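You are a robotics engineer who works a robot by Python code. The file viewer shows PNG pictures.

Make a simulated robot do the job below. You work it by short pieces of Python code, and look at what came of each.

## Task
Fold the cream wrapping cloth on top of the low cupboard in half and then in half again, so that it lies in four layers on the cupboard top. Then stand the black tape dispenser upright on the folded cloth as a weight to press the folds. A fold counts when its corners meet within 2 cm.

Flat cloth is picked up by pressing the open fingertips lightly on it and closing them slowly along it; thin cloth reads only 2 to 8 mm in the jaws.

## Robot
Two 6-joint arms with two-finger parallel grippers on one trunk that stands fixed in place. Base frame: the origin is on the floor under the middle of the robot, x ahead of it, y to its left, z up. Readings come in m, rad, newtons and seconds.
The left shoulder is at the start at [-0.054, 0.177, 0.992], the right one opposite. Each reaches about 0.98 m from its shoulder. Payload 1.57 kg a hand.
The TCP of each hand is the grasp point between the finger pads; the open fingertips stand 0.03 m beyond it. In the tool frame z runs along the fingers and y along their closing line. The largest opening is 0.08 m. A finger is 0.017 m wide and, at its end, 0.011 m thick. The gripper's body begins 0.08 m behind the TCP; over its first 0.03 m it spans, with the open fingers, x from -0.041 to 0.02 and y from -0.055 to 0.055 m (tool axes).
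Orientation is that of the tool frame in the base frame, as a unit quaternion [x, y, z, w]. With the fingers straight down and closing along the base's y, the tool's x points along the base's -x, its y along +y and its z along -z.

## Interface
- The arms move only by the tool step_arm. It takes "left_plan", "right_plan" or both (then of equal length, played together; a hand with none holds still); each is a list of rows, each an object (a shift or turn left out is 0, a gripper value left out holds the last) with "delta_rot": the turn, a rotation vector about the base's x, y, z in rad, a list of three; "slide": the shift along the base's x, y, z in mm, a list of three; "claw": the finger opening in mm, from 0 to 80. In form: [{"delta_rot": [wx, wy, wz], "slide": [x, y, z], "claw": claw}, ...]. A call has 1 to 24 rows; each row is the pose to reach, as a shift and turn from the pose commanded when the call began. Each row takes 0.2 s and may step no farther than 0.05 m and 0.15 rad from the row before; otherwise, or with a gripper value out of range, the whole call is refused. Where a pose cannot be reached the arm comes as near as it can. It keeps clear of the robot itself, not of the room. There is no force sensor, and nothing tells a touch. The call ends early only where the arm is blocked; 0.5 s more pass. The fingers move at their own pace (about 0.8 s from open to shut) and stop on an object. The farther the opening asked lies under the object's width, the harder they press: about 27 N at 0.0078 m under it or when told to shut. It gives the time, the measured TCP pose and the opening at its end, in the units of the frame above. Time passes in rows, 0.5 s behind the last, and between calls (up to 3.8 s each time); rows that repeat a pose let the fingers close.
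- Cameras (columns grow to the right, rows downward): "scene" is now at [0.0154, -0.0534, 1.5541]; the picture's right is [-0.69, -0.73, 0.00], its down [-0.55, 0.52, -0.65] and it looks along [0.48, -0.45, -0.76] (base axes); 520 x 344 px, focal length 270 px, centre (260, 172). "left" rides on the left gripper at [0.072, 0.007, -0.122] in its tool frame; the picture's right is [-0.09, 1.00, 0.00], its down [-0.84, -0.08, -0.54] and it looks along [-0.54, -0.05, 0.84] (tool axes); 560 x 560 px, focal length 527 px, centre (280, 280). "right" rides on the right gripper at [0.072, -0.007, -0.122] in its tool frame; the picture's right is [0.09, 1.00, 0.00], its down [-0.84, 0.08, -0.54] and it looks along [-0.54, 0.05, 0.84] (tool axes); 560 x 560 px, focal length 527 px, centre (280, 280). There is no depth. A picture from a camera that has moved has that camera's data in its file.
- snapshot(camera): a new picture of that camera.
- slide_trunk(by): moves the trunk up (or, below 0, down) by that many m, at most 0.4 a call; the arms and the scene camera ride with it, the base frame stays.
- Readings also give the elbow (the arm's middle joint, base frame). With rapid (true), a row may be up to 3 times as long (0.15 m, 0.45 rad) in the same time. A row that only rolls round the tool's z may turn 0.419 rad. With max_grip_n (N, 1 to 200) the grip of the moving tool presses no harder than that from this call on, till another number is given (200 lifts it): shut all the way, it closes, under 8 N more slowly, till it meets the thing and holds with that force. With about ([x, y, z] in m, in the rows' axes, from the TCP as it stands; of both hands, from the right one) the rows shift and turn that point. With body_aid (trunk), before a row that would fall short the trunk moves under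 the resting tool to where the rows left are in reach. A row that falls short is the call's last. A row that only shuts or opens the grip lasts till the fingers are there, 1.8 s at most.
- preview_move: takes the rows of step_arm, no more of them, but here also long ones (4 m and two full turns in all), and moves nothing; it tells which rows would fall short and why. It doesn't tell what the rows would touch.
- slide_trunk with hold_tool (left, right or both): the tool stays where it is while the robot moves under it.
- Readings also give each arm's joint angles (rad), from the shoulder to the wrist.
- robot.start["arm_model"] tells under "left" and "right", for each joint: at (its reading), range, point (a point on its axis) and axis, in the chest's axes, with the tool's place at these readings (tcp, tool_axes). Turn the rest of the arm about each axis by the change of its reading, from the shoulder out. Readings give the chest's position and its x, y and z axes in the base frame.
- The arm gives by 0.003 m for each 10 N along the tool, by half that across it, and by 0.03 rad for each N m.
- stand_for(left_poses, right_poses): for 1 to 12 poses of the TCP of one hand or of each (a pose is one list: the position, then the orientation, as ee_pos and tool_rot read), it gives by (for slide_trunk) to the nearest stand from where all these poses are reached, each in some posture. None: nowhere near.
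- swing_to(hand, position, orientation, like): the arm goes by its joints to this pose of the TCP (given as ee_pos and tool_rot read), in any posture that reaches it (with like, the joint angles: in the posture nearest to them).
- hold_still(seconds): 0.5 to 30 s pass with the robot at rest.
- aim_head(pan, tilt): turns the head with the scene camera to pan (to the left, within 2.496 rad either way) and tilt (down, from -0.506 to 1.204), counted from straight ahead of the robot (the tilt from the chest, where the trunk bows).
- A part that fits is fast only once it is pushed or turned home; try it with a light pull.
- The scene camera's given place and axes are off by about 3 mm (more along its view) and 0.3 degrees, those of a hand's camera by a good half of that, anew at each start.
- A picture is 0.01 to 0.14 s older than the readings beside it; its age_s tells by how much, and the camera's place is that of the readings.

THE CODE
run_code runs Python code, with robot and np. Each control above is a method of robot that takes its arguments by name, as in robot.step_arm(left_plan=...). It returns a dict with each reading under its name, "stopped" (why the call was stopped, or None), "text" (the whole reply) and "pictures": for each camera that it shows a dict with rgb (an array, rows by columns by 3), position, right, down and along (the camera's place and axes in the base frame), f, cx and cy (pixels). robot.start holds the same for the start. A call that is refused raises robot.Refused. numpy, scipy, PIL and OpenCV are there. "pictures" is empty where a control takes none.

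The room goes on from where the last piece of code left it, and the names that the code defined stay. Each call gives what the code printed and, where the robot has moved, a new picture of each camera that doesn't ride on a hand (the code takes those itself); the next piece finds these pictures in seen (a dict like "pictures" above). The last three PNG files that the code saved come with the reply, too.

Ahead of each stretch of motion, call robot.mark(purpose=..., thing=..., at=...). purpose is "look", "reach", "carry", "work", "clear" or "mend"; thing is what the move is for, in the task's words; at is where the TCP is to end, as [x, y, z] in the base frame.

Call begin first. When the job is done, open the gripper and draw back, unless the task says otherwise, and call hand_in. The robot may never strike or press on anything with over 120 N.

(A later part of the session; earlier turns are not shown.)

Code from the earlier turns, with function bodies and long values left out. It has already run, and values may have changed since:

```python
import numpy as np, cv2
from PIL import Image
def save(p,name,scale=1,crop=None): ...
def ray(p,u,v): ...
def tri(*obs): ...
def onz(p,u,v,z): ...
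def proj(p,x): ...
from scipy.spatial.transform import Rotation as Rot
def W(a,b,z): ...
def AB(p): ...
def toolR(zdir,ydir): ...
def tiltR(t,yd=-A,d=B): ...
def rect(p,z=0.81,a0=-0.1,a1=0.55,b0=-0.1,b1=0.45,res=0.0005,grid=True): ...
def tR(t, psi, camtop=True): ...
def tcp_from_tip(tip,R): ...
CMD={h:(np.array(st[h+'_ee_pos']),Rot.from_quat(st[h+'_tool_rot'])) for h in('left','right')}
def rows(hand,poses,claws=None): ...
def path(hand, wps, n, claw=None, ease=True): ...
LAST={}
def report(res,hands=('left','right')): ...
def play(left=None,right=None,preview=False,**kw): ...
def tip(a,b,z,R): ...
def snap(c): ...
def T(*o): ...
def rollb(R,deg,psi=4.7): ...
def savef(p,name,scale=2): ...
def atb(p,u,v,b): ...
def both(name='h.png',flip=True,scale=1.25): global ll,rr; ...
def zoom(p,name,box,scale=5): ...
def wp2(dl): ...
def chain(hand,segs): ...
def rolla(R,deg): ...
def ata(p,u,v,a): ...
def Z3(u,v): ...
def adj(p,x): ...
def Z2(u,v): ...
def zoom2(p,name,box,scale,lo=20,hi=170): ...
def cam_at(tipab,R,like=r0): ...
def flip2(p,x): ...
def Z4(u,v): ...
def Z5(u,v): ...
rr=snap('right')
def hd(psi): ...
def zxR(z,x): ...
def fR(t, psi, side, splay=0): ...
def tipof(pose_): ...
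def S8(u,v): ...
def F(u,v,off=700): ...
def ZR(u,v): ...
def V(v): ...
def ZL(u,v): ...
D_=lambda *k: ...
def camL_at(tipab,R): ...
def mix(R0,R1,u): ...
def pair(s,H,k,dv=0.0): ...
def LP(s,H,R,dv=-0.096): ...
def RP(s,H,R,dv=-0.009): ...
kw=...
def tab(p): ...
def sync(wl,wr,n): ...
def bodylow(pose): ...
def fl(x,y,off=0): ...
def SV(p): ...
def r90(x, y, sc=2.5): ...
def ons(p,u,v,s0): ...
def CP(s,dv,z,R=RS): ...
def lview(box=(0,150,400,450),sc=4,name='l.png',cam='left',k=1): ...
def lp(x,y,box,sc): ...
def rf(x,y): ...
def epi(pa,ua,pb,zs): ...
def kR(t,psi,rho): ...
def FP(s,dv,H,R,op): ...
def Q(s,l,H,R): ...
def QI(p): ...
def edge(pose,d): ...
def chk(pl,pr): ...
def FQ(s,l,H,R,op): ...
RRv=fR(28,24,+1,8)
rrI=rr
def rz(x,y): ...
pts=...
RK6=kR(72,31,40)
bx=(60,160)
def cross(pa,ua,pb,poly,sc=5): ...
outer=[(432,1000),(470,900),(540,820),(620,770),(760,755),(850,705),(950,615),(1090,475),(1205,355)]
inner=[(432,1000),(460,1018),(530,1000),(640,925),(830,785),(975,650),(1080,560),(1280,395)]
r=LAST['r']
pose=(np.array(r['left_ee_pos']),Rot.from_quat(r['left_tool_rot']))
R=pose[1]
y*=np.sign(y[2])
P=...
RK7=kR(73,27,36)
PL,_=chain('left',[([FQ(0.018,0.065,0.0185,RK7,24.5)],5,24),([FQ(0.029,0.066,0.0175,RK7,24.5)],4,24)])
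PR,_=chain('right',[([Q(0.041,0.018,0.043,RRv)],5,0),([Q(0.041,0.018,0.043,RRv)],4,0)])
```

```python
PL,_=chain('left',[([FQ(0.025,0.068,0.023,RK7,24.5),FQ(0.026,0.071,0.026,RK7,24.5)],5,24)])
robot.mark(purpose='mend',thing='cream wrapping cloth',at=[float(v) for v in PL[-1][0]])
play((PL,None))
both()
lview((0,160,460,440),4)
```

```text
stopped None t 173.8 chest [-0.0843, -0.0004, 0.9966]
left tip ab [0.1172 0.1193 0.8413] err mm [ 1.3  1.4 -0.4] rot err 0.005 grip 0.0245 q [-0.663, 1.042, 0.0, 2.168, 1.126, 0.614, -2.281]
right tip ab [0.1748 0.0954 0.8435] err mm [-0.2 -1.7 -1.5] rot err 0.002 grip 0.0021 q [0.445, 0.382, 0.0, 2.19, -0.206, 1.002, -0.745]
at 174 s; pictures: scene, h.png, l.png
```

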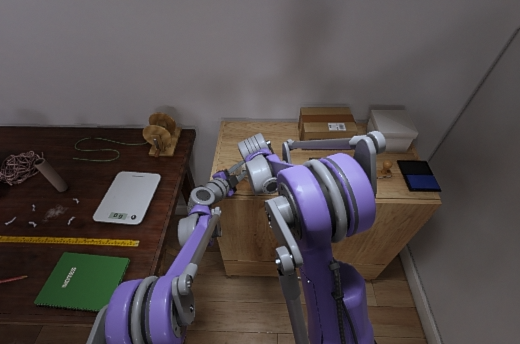

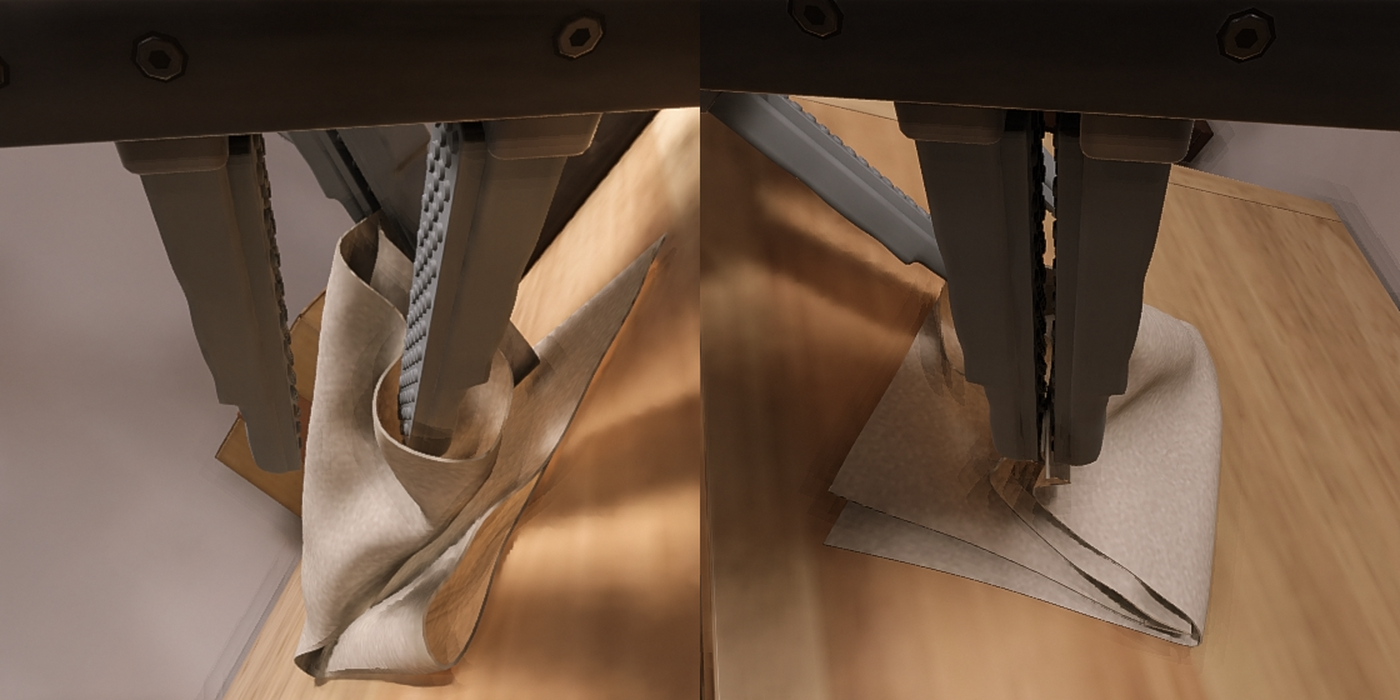

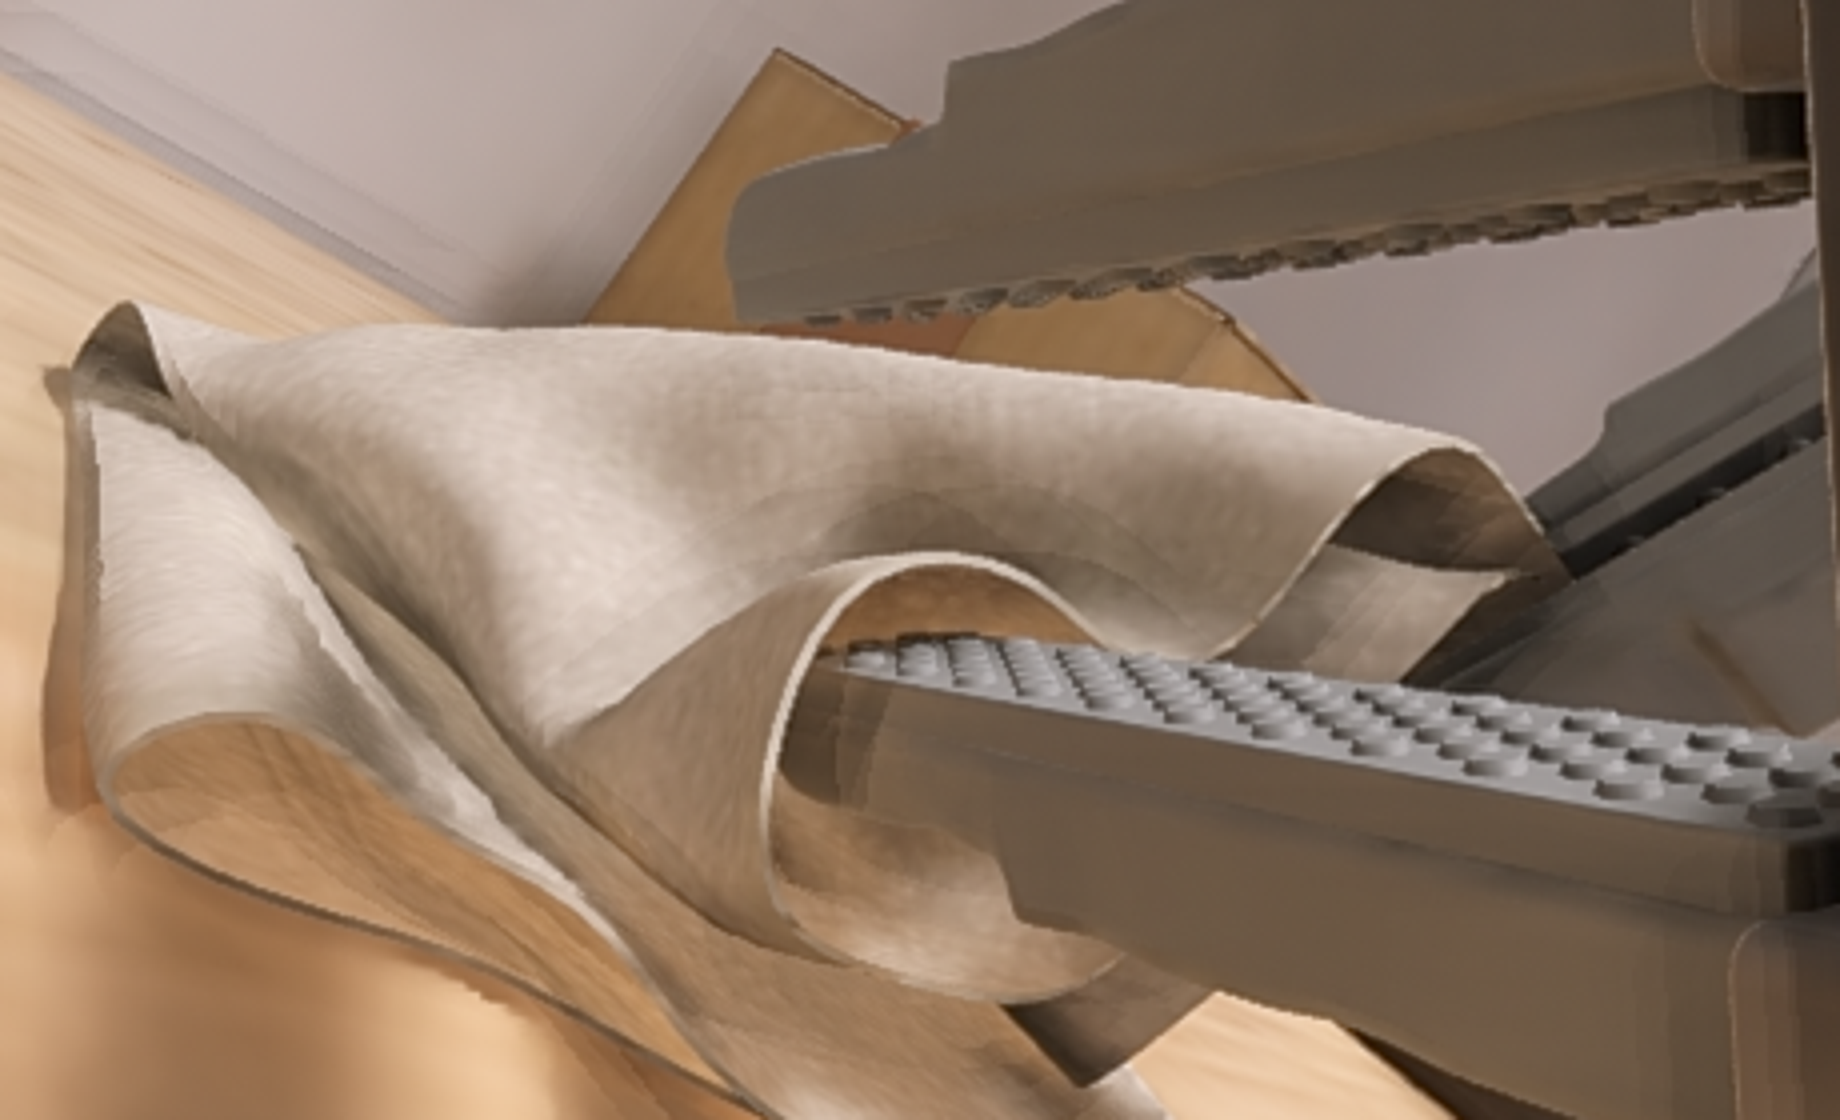

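```python
RK8=kR(74,26,20)
PL,_=chain('left',[([FQ(0.028,0.090,0.028,RK8,20)],7,20)])
PR,_=chain('right',[([Q(0.040,0.010,0.038,RRv)],7,0)])
play((PL,None),(PR,None),preview=True)
robot.mark(purpose='mend',thing='cream wrapping cloth',at=[float(v) for v in PL[-1][0]])
play((PL,[24,23,22,21,20,20,20]),(PR,None))
both()
lview((0,160,460,440),4)
```

```text
every row is in reach
stopped None t 175.8 chest [-0.0843, -0.0004, 0.9966]
left tip ab [0.104  0.1272 0.8436] err mm [-0.5  0.5 -0.4] rot err 0.002 grip 0.0196 q [-0.653, 1.058, 0.0, 2.149, 1.155, 0.604, -2.58]
right tip ab [0.1811 0.0911 0.8403] err mm [-0.5 -1.1  0.3] rot err 0.002 grip 0.0021 q [0.452, 0.377, 0.0, 2.217, -0.201, 1.0, -0.756]
at 176 s; pictures: scene, h.png, l.png
```

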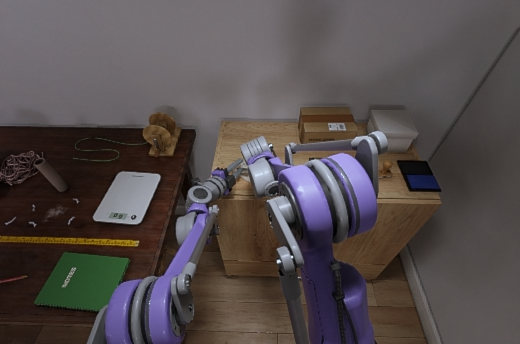

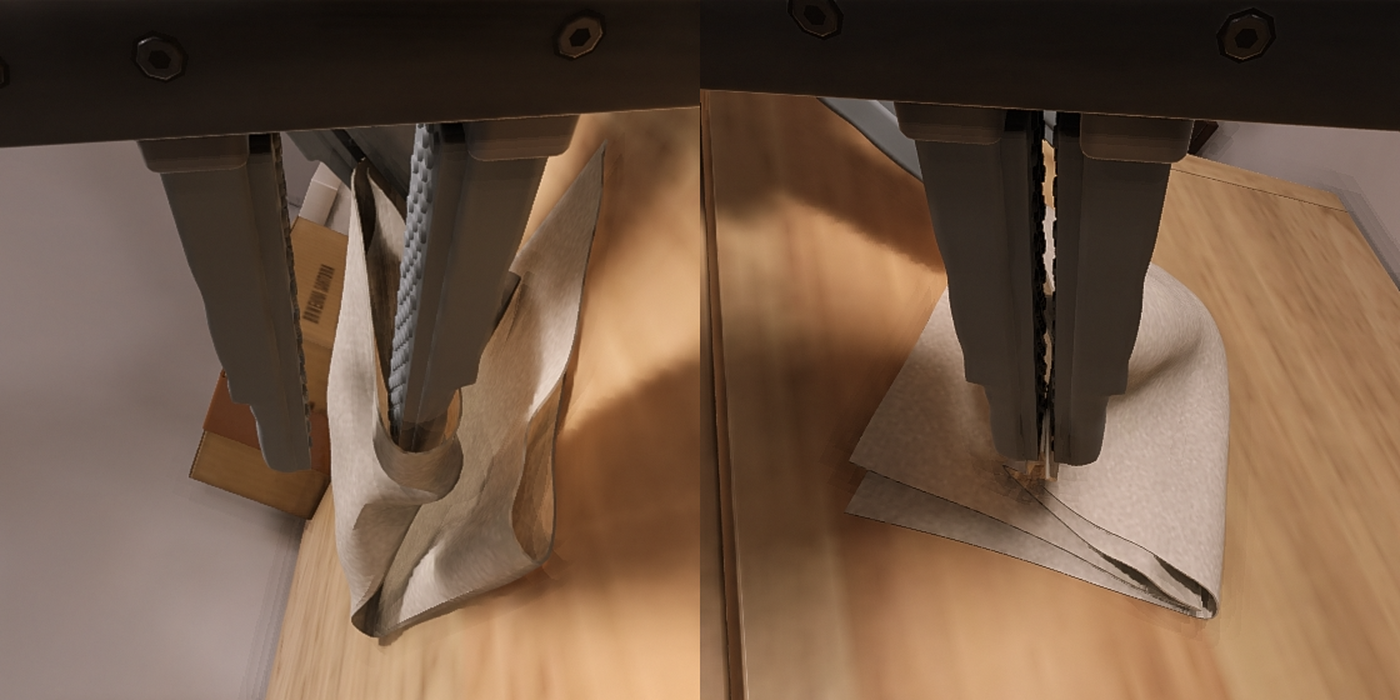

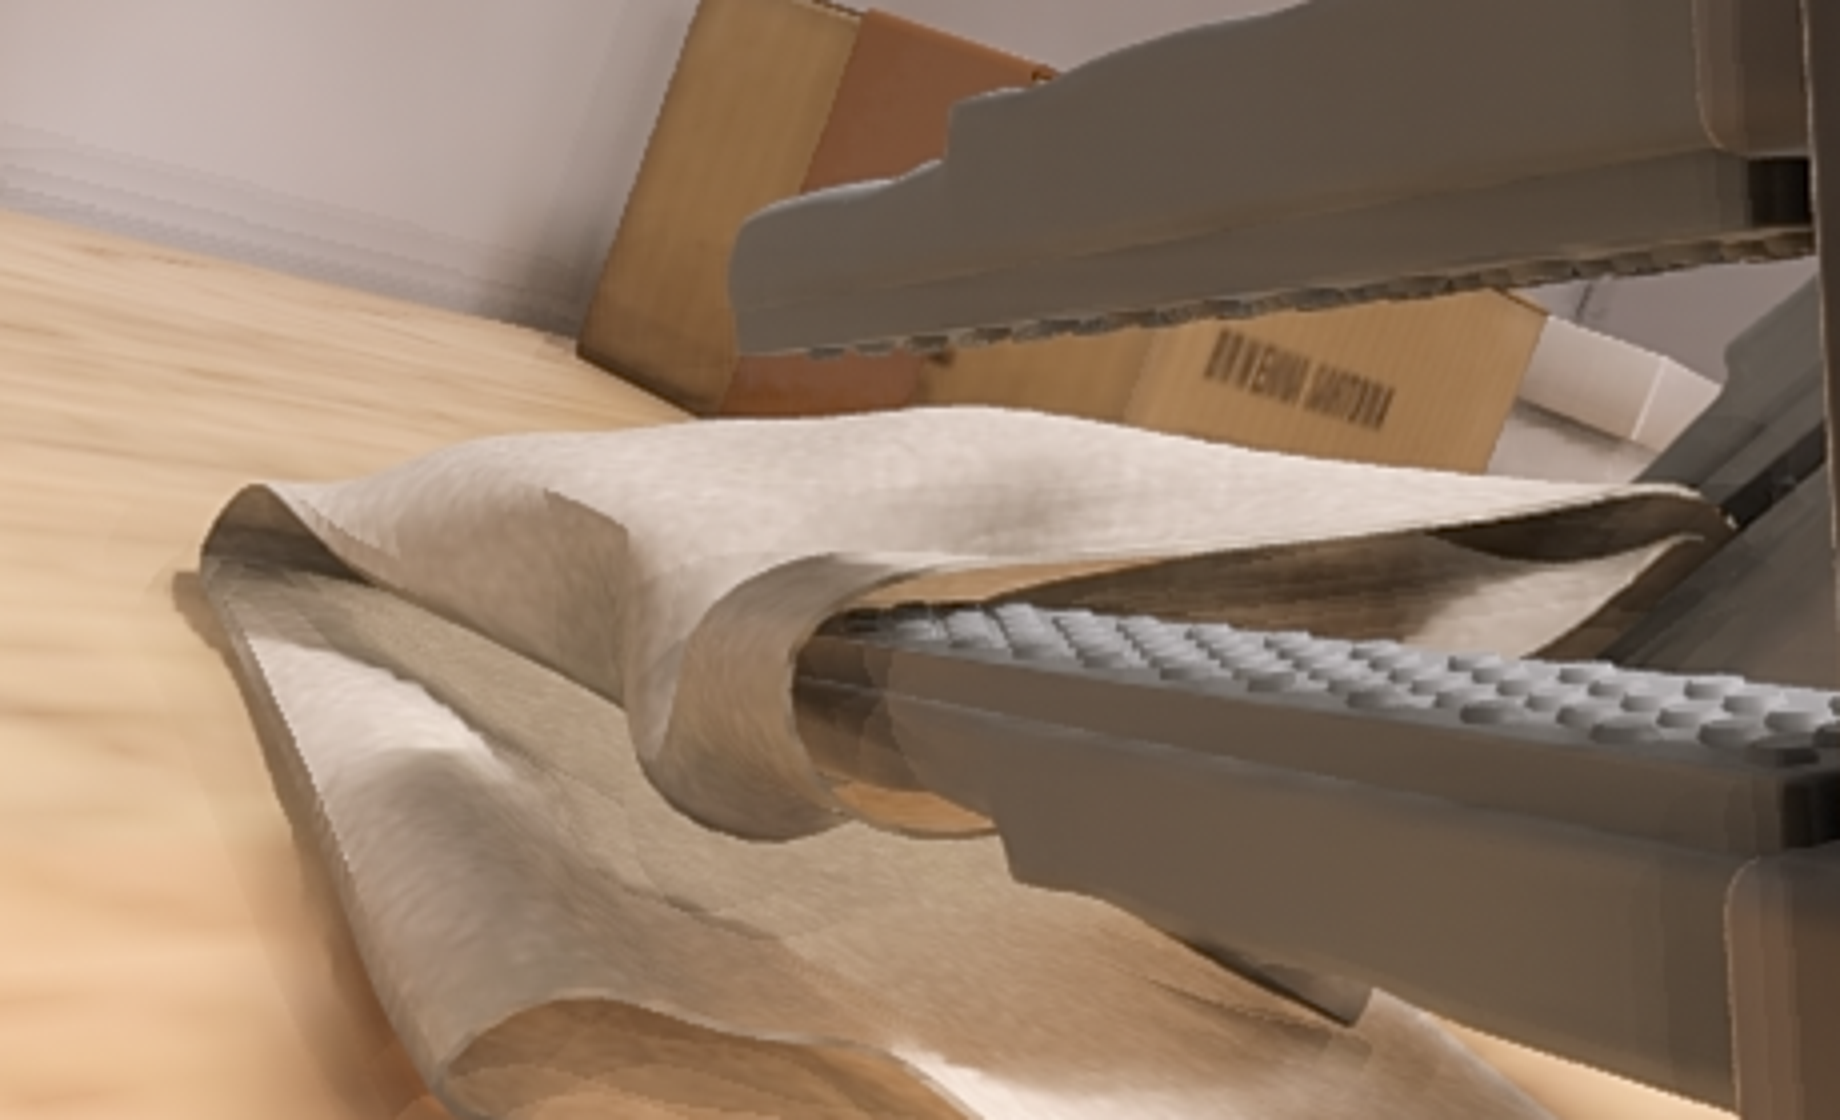

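```python
PL,CL=chain('left',[([FQ(0.0295,0.088,0.029,RK8,0)],4,0)])
PL+=PL[-1:];CL+=[0]
robot.mark(purpose='mend',thing='cream wrapping cloth',at=[float(v) for v in PL[-1][0]])
play((PL,CL))
both()
lview((80,200,340,400),7)
```

```text
stopped None t 177.0 chest [-0.0843, -0.0004, 0.9966]
left tip ab [0.1076 0.1243 0.8357] err mm [-1.1  1.  -0.2] rot err 0.003 grip 0.0018 q [-0.656, 1.07, 0.0, 2.171, 1.154, 0.6, -2.576]
right tip ab [0.181  0.0911 0.8402] err mm [-0.6 -1.1  0.2] rot err 0.002 grip 0.0021 q [0.452, 0.377, 0.0, 2.217, -0.201, 1.0, -0.754]
at 177 s; pictures: scene, h.png, l.png
```

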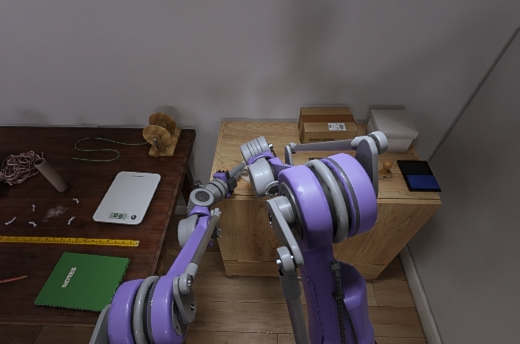

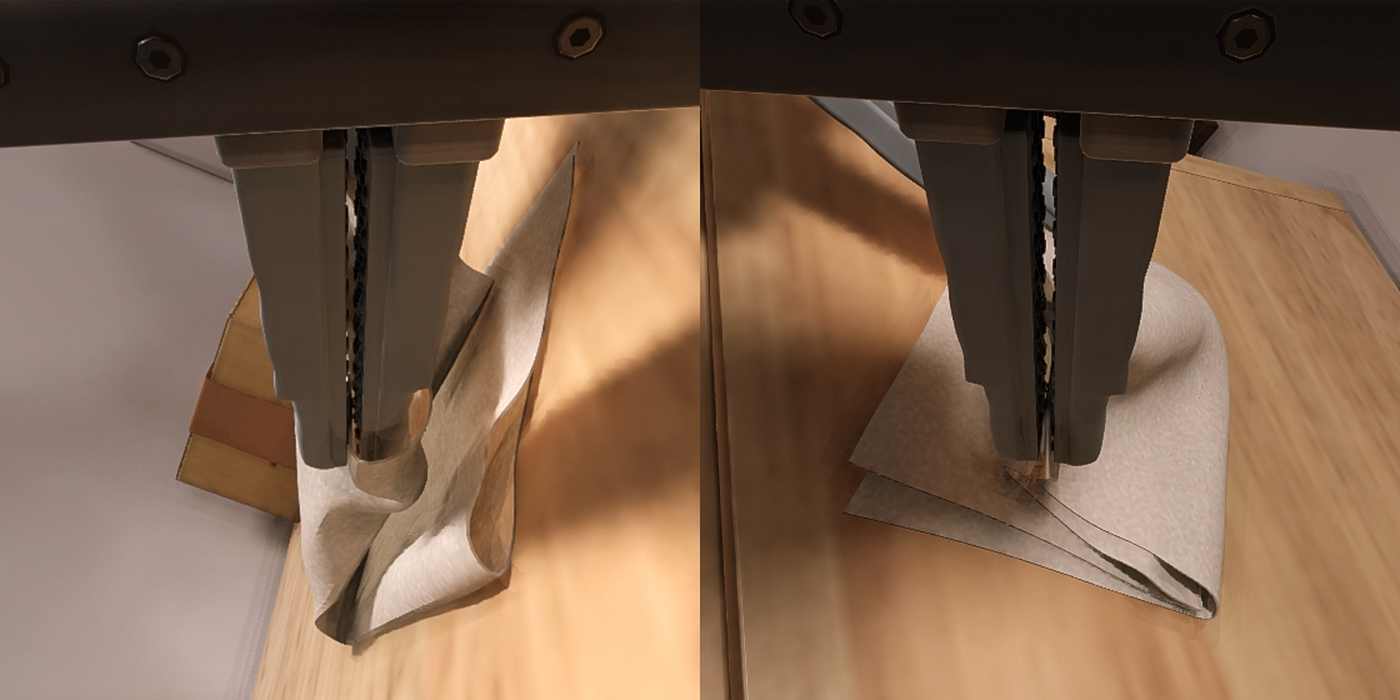

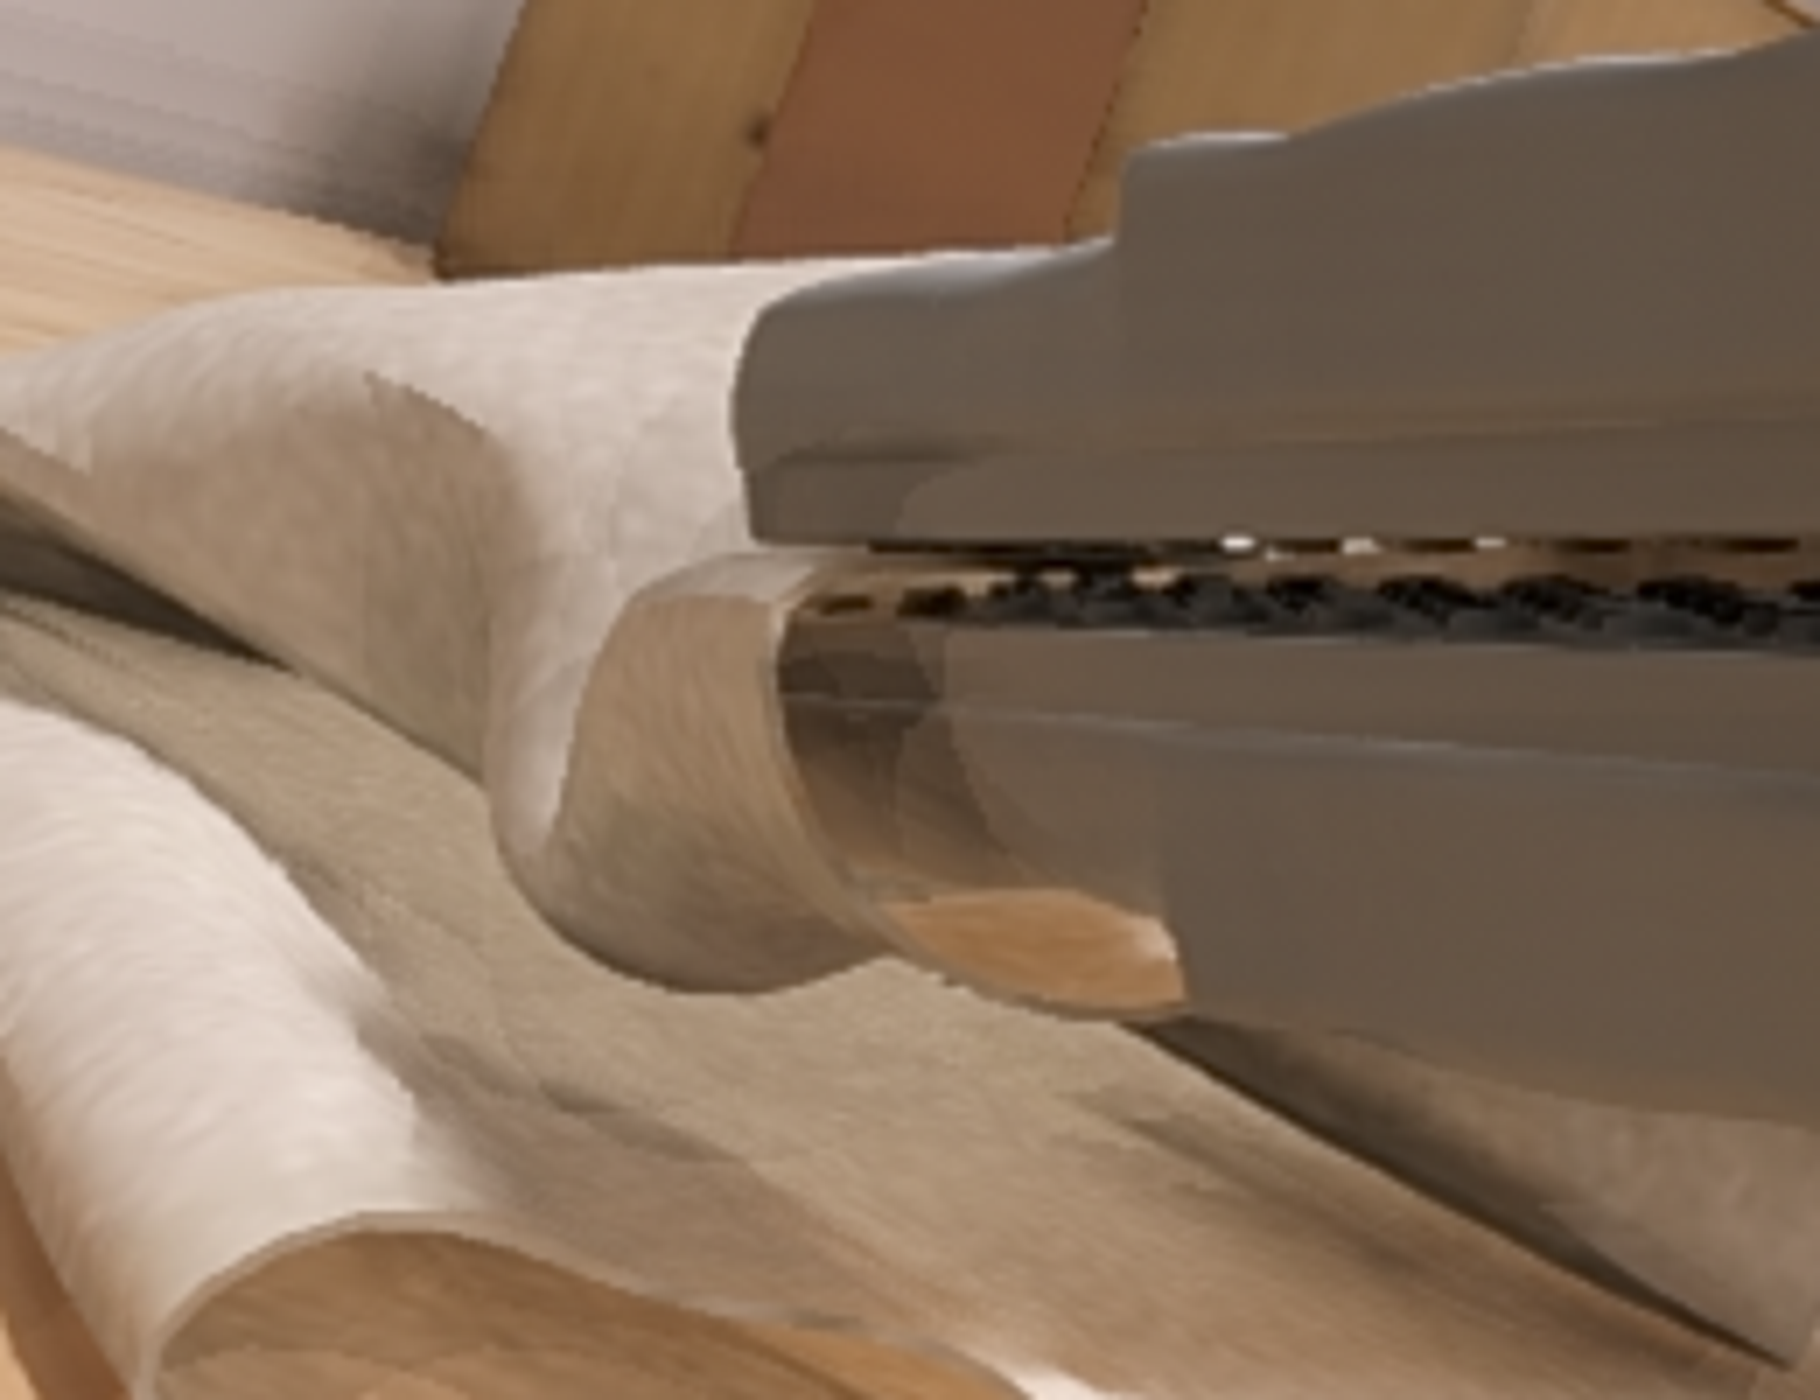

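```python
R0l=CMD['left'][1];R0r=CMD['right'][1]
RRg=fR(10,23,+1,0);RLg=kR(77,21,8)
wr=[Q(0.064,0.010,0.068,mix(R0r,RRg,0.3)),Q(0.103,0.010,0.089,mix(R0r,RRg,0.6)),Q(0.138,0.010,0.085,mix(R0r,RRg,0.85)),Q(0.167,0.010,0.066,RRg)]
wl=[Q(0.050,0.091,0.080,mix(R0l,RLg,0.3)),Q(0.088,0.091,0.108,mix(R0l,RLg,0.6)),Q(0.124,0.091,0.106,mix(R0l,RLg,0.85)),Q(0.152,0.091,0.088,RLg)]
pl,pr=sync(wl,wr,17)
def chk(pl,pr):
    for a,b in list(zip(pl[0],pr[0]))[::2]+[(pl[0][-1],pr[0][-1])]: print(QI(tab(a)),QI(tab(b)),round(np.linalg.norm(tab(a)-tab(b)),4),round(np.linalg.norm(edge(a,0.005)-edge(b,0.0255)),4),round(bodylow(a),3))
print(np.linalg.norm(edge(CMD['left'],0.005)-edge(CMD['right'],0.0255)))
chk(pl,pr)
play(pl,pr,preview=True)
```

```text
0.08675703440417887
[0.0327 0.09   0.0415] [0.0428 0.01   0.0428] 0.0794 0.086 0.015
[0.0393 0.0905 0.0607] [0.0513 0.01   0.055 ] 0.0801 0.0845 0.034
[0.05  0.091 0.08 ] [0.064 0.01  0.068] 0.0813 0.0834 0.052
[0.0664 0.0911 0.0979] [0.0815 0.01   0.0812] 0.0824 0.0826 0.07
[0.0873 0.091  0.108 ] [0.1023 0.01   0.089 ] 0.0827 0.0818 0.079
[0.11   0.091  0.1072] [0.1243 0.01   0.0874] 0.0829 0.0813 0.077
[0.1294 0.091  0.1048] [0.1434 0.01   0.0834] 0.0833 0.0808 0.074
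[0.1432 0.091  0.0965] [0.1577 0.01   0.0746] 0.0834 0.0805 0.066
[0.152 0.091 0.088] [0.167 0.01  0.066] 0.0835 0.0804 0.057
[0.152 0.091 0.088] [0.167 0.01  0.066] 0.0835 0.0804 0.057
every row is in reach
at 177 s; pictures: scene
```

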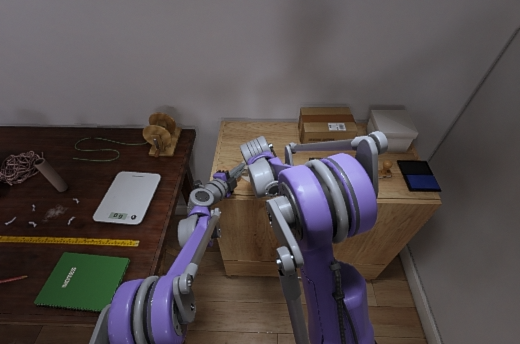

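```python
robot.mark(purpose='mend',thing='cream wrapping cloth',at=[float(v) for v in pr[0][-1][0]])
play(pl,pr)
both()
sc=snap('scene'); save(sc,'s.png',10,(215,130,295,200))
im=np.hstack([rect(p,**kw) for p in(ll,rr)]);Image.fromarray(im).resize((int(im.shape[1]*1.4),int(im.shape[0]*1.4)),Image.LANCZOS).save('r.png')
```

```text
stopped None t 180.9 chest [-0.0843, -0.0004, 0.9966]
left tip ab [0.154 0.236 0.89 ] err mm [0.1 0.1 0.1] rot err 0.007 grip 0.0018 q [-0.766, 1.379, 0.0, 1.676, 1.121, 0.401, -2.71]
right tip ab [0.2298 0.2093 0.8684] err mm [-0.4 -0.3  0.4] rot err 0.004 grip 0.0021 q [0.63, 0.77, 0.0, 1.723, -0.01, 1.306, -0.997]
at 181 s; pictures: scene, h.png, s.png, r.png
```

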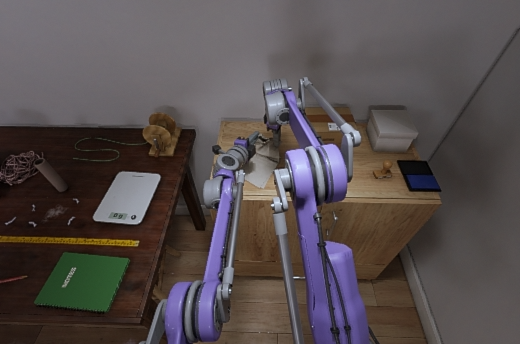

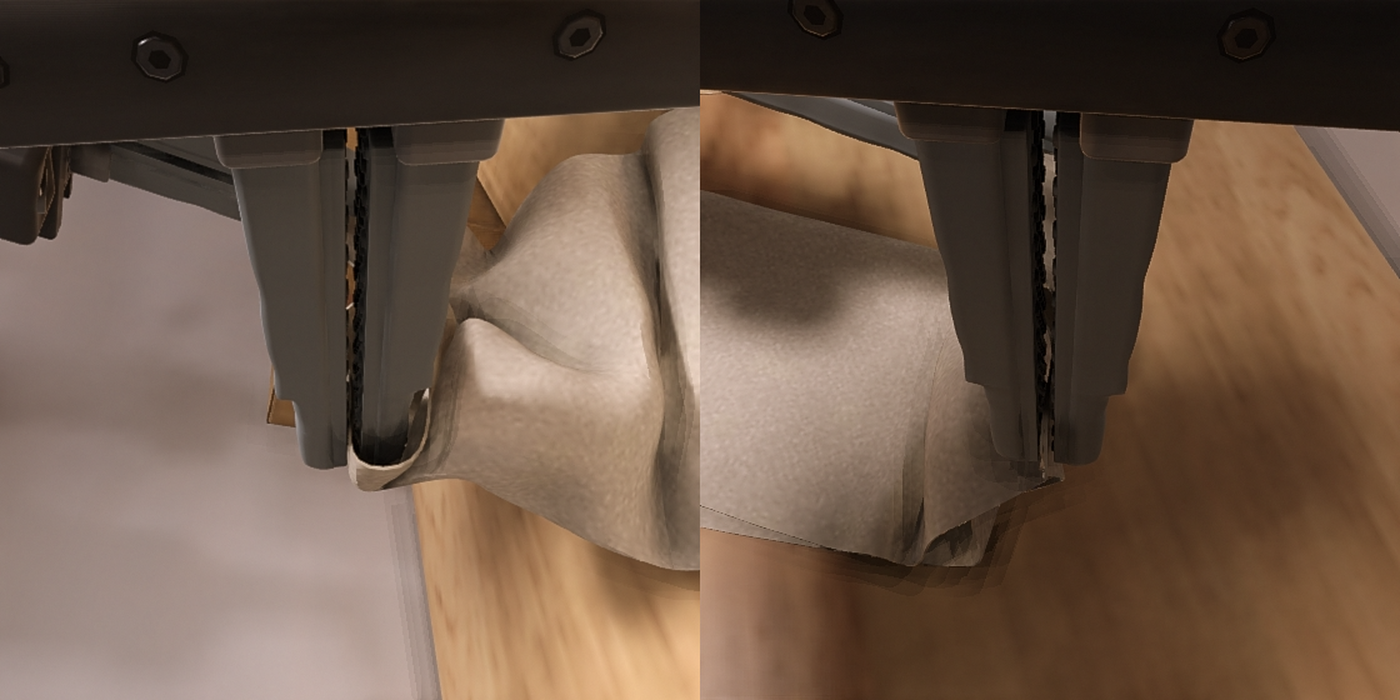

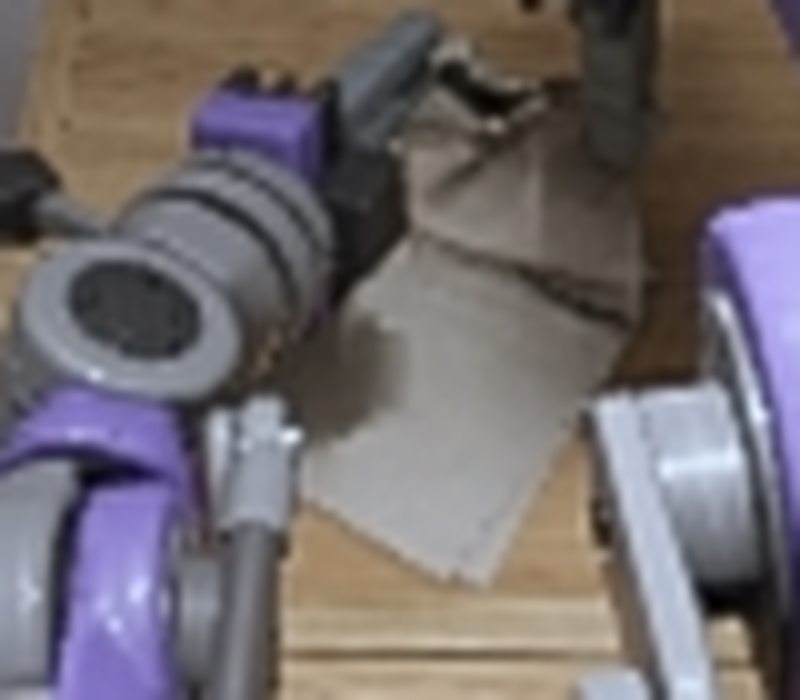

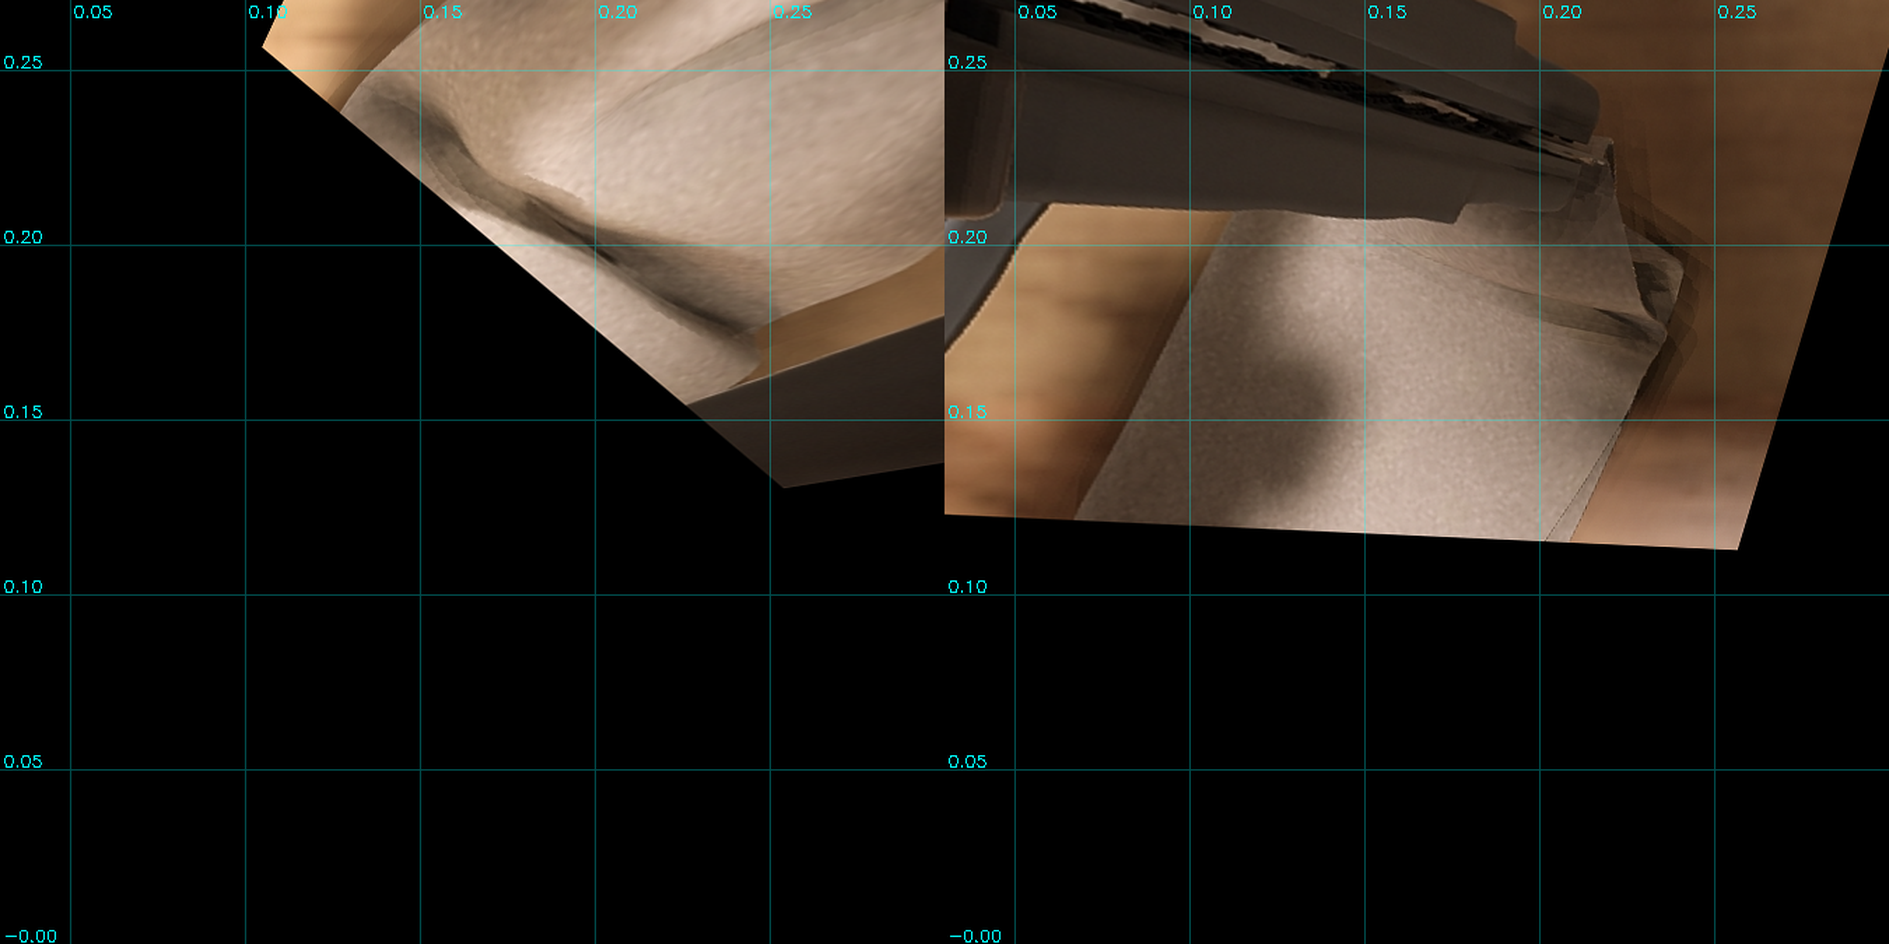

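```python
RRh=fR(40,27,+1,-2);RLh=kR(71,26,8)
wr=[Q(0.148,0.011,0.059,mix(RRg,RRh,0.25)),Q(0.118,0.011,0.053,mix(RRg,RRh,0.55)),Q(0.086,0.011,0.044,mix(RRg,RRh,0.85)),Q(0.054,0.012,0.031,RRh)]
wl=[Q(0.135,0.092,0.076,mix(RLg,RLh,0.25)),Q(0.106,0.093,0.064,mix(RLg,RLh,0.55)),Q(0.073,0.094,0.051,mix(RLg,RLh,0.85)),Q(0.041,0.096,0.036,RLh)]
pl,pr=sync(wl,wr,16)
chk(pl,pr)
print(robot.preview_move(left_plan=rows('left',*pl),right_plan=rows('right',*pr))['text'])
robot.mark(purpose='work',thing='cream wrapping cloth',at=[float(v) for v in pr[0][-1][0]])
play(pl,pr)
both()
im=np.hstack([rect(p,**kw) for p in(ll,rr)]);Image.fromarray(im).resize((int(im.shape[1]*1.4),int(im.shape[0]*1.4)),Image.LANCZOS).save('r.png')
lview((0,200,400,500),4)
```

```text
[0.1485 0.0912 0.0851] [0.163  0.0103 0.0643] 0.0831 0.0802 0.055
[0.1382 0.0918 0.0778] [0.1515 0.0109 0.06  ] 0.0823 0.0801 0.049
[0.1239 0.0924 0.0709] [0.1363 0.0111 0.0565] 0.082 0.0804 0.045
[0.1068 0.093  0.0643] [0.1188 0.011  0.0532] 0.0821 0.0811 0.04
[0.0884 0.0935 0.0572] [0.1009 0.0109 0.0486] 0.0824 0.0817 0.035
[0.0709 0.0941 0.0501] [0.084  0.011  0.0433] 0.0827 0.0821 0.03
[0.0561 0.0949 0.0434] [0.0693 0.0114 0.0378] 0.0831 0.0826 0.024
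[0.045  0.0957 0.038 ] [0.058  0.0118 0.0329] 0.0834 0.0829 0.019
[0.041 0.096 0.036] [0.054 0.012 0.031] 0.0835 0.083 0.018
every row is in reach
stopped None t 184.5 chest [-0.0844, -0.0005, 0.9965]
left tip ab [0.109  0.1368 0.8386] err mm [1.8 0.9 0.4] rot err 0.009 grip 0.0018 q [-0.665, 1.079, 0.0, 2.107, 1.065, 0.6, -2.707]
right tip ab [0.1852 0.1063 0.8323] err mm [-0.   0.2 -0.7] rot err 0.003 grip 0.0021 q [0.33, 0.489, 0.0, 2.267, -0.599, 1.103, -0.422]
at 184 s; pictures: scene, h.png, r.png, l.png
```

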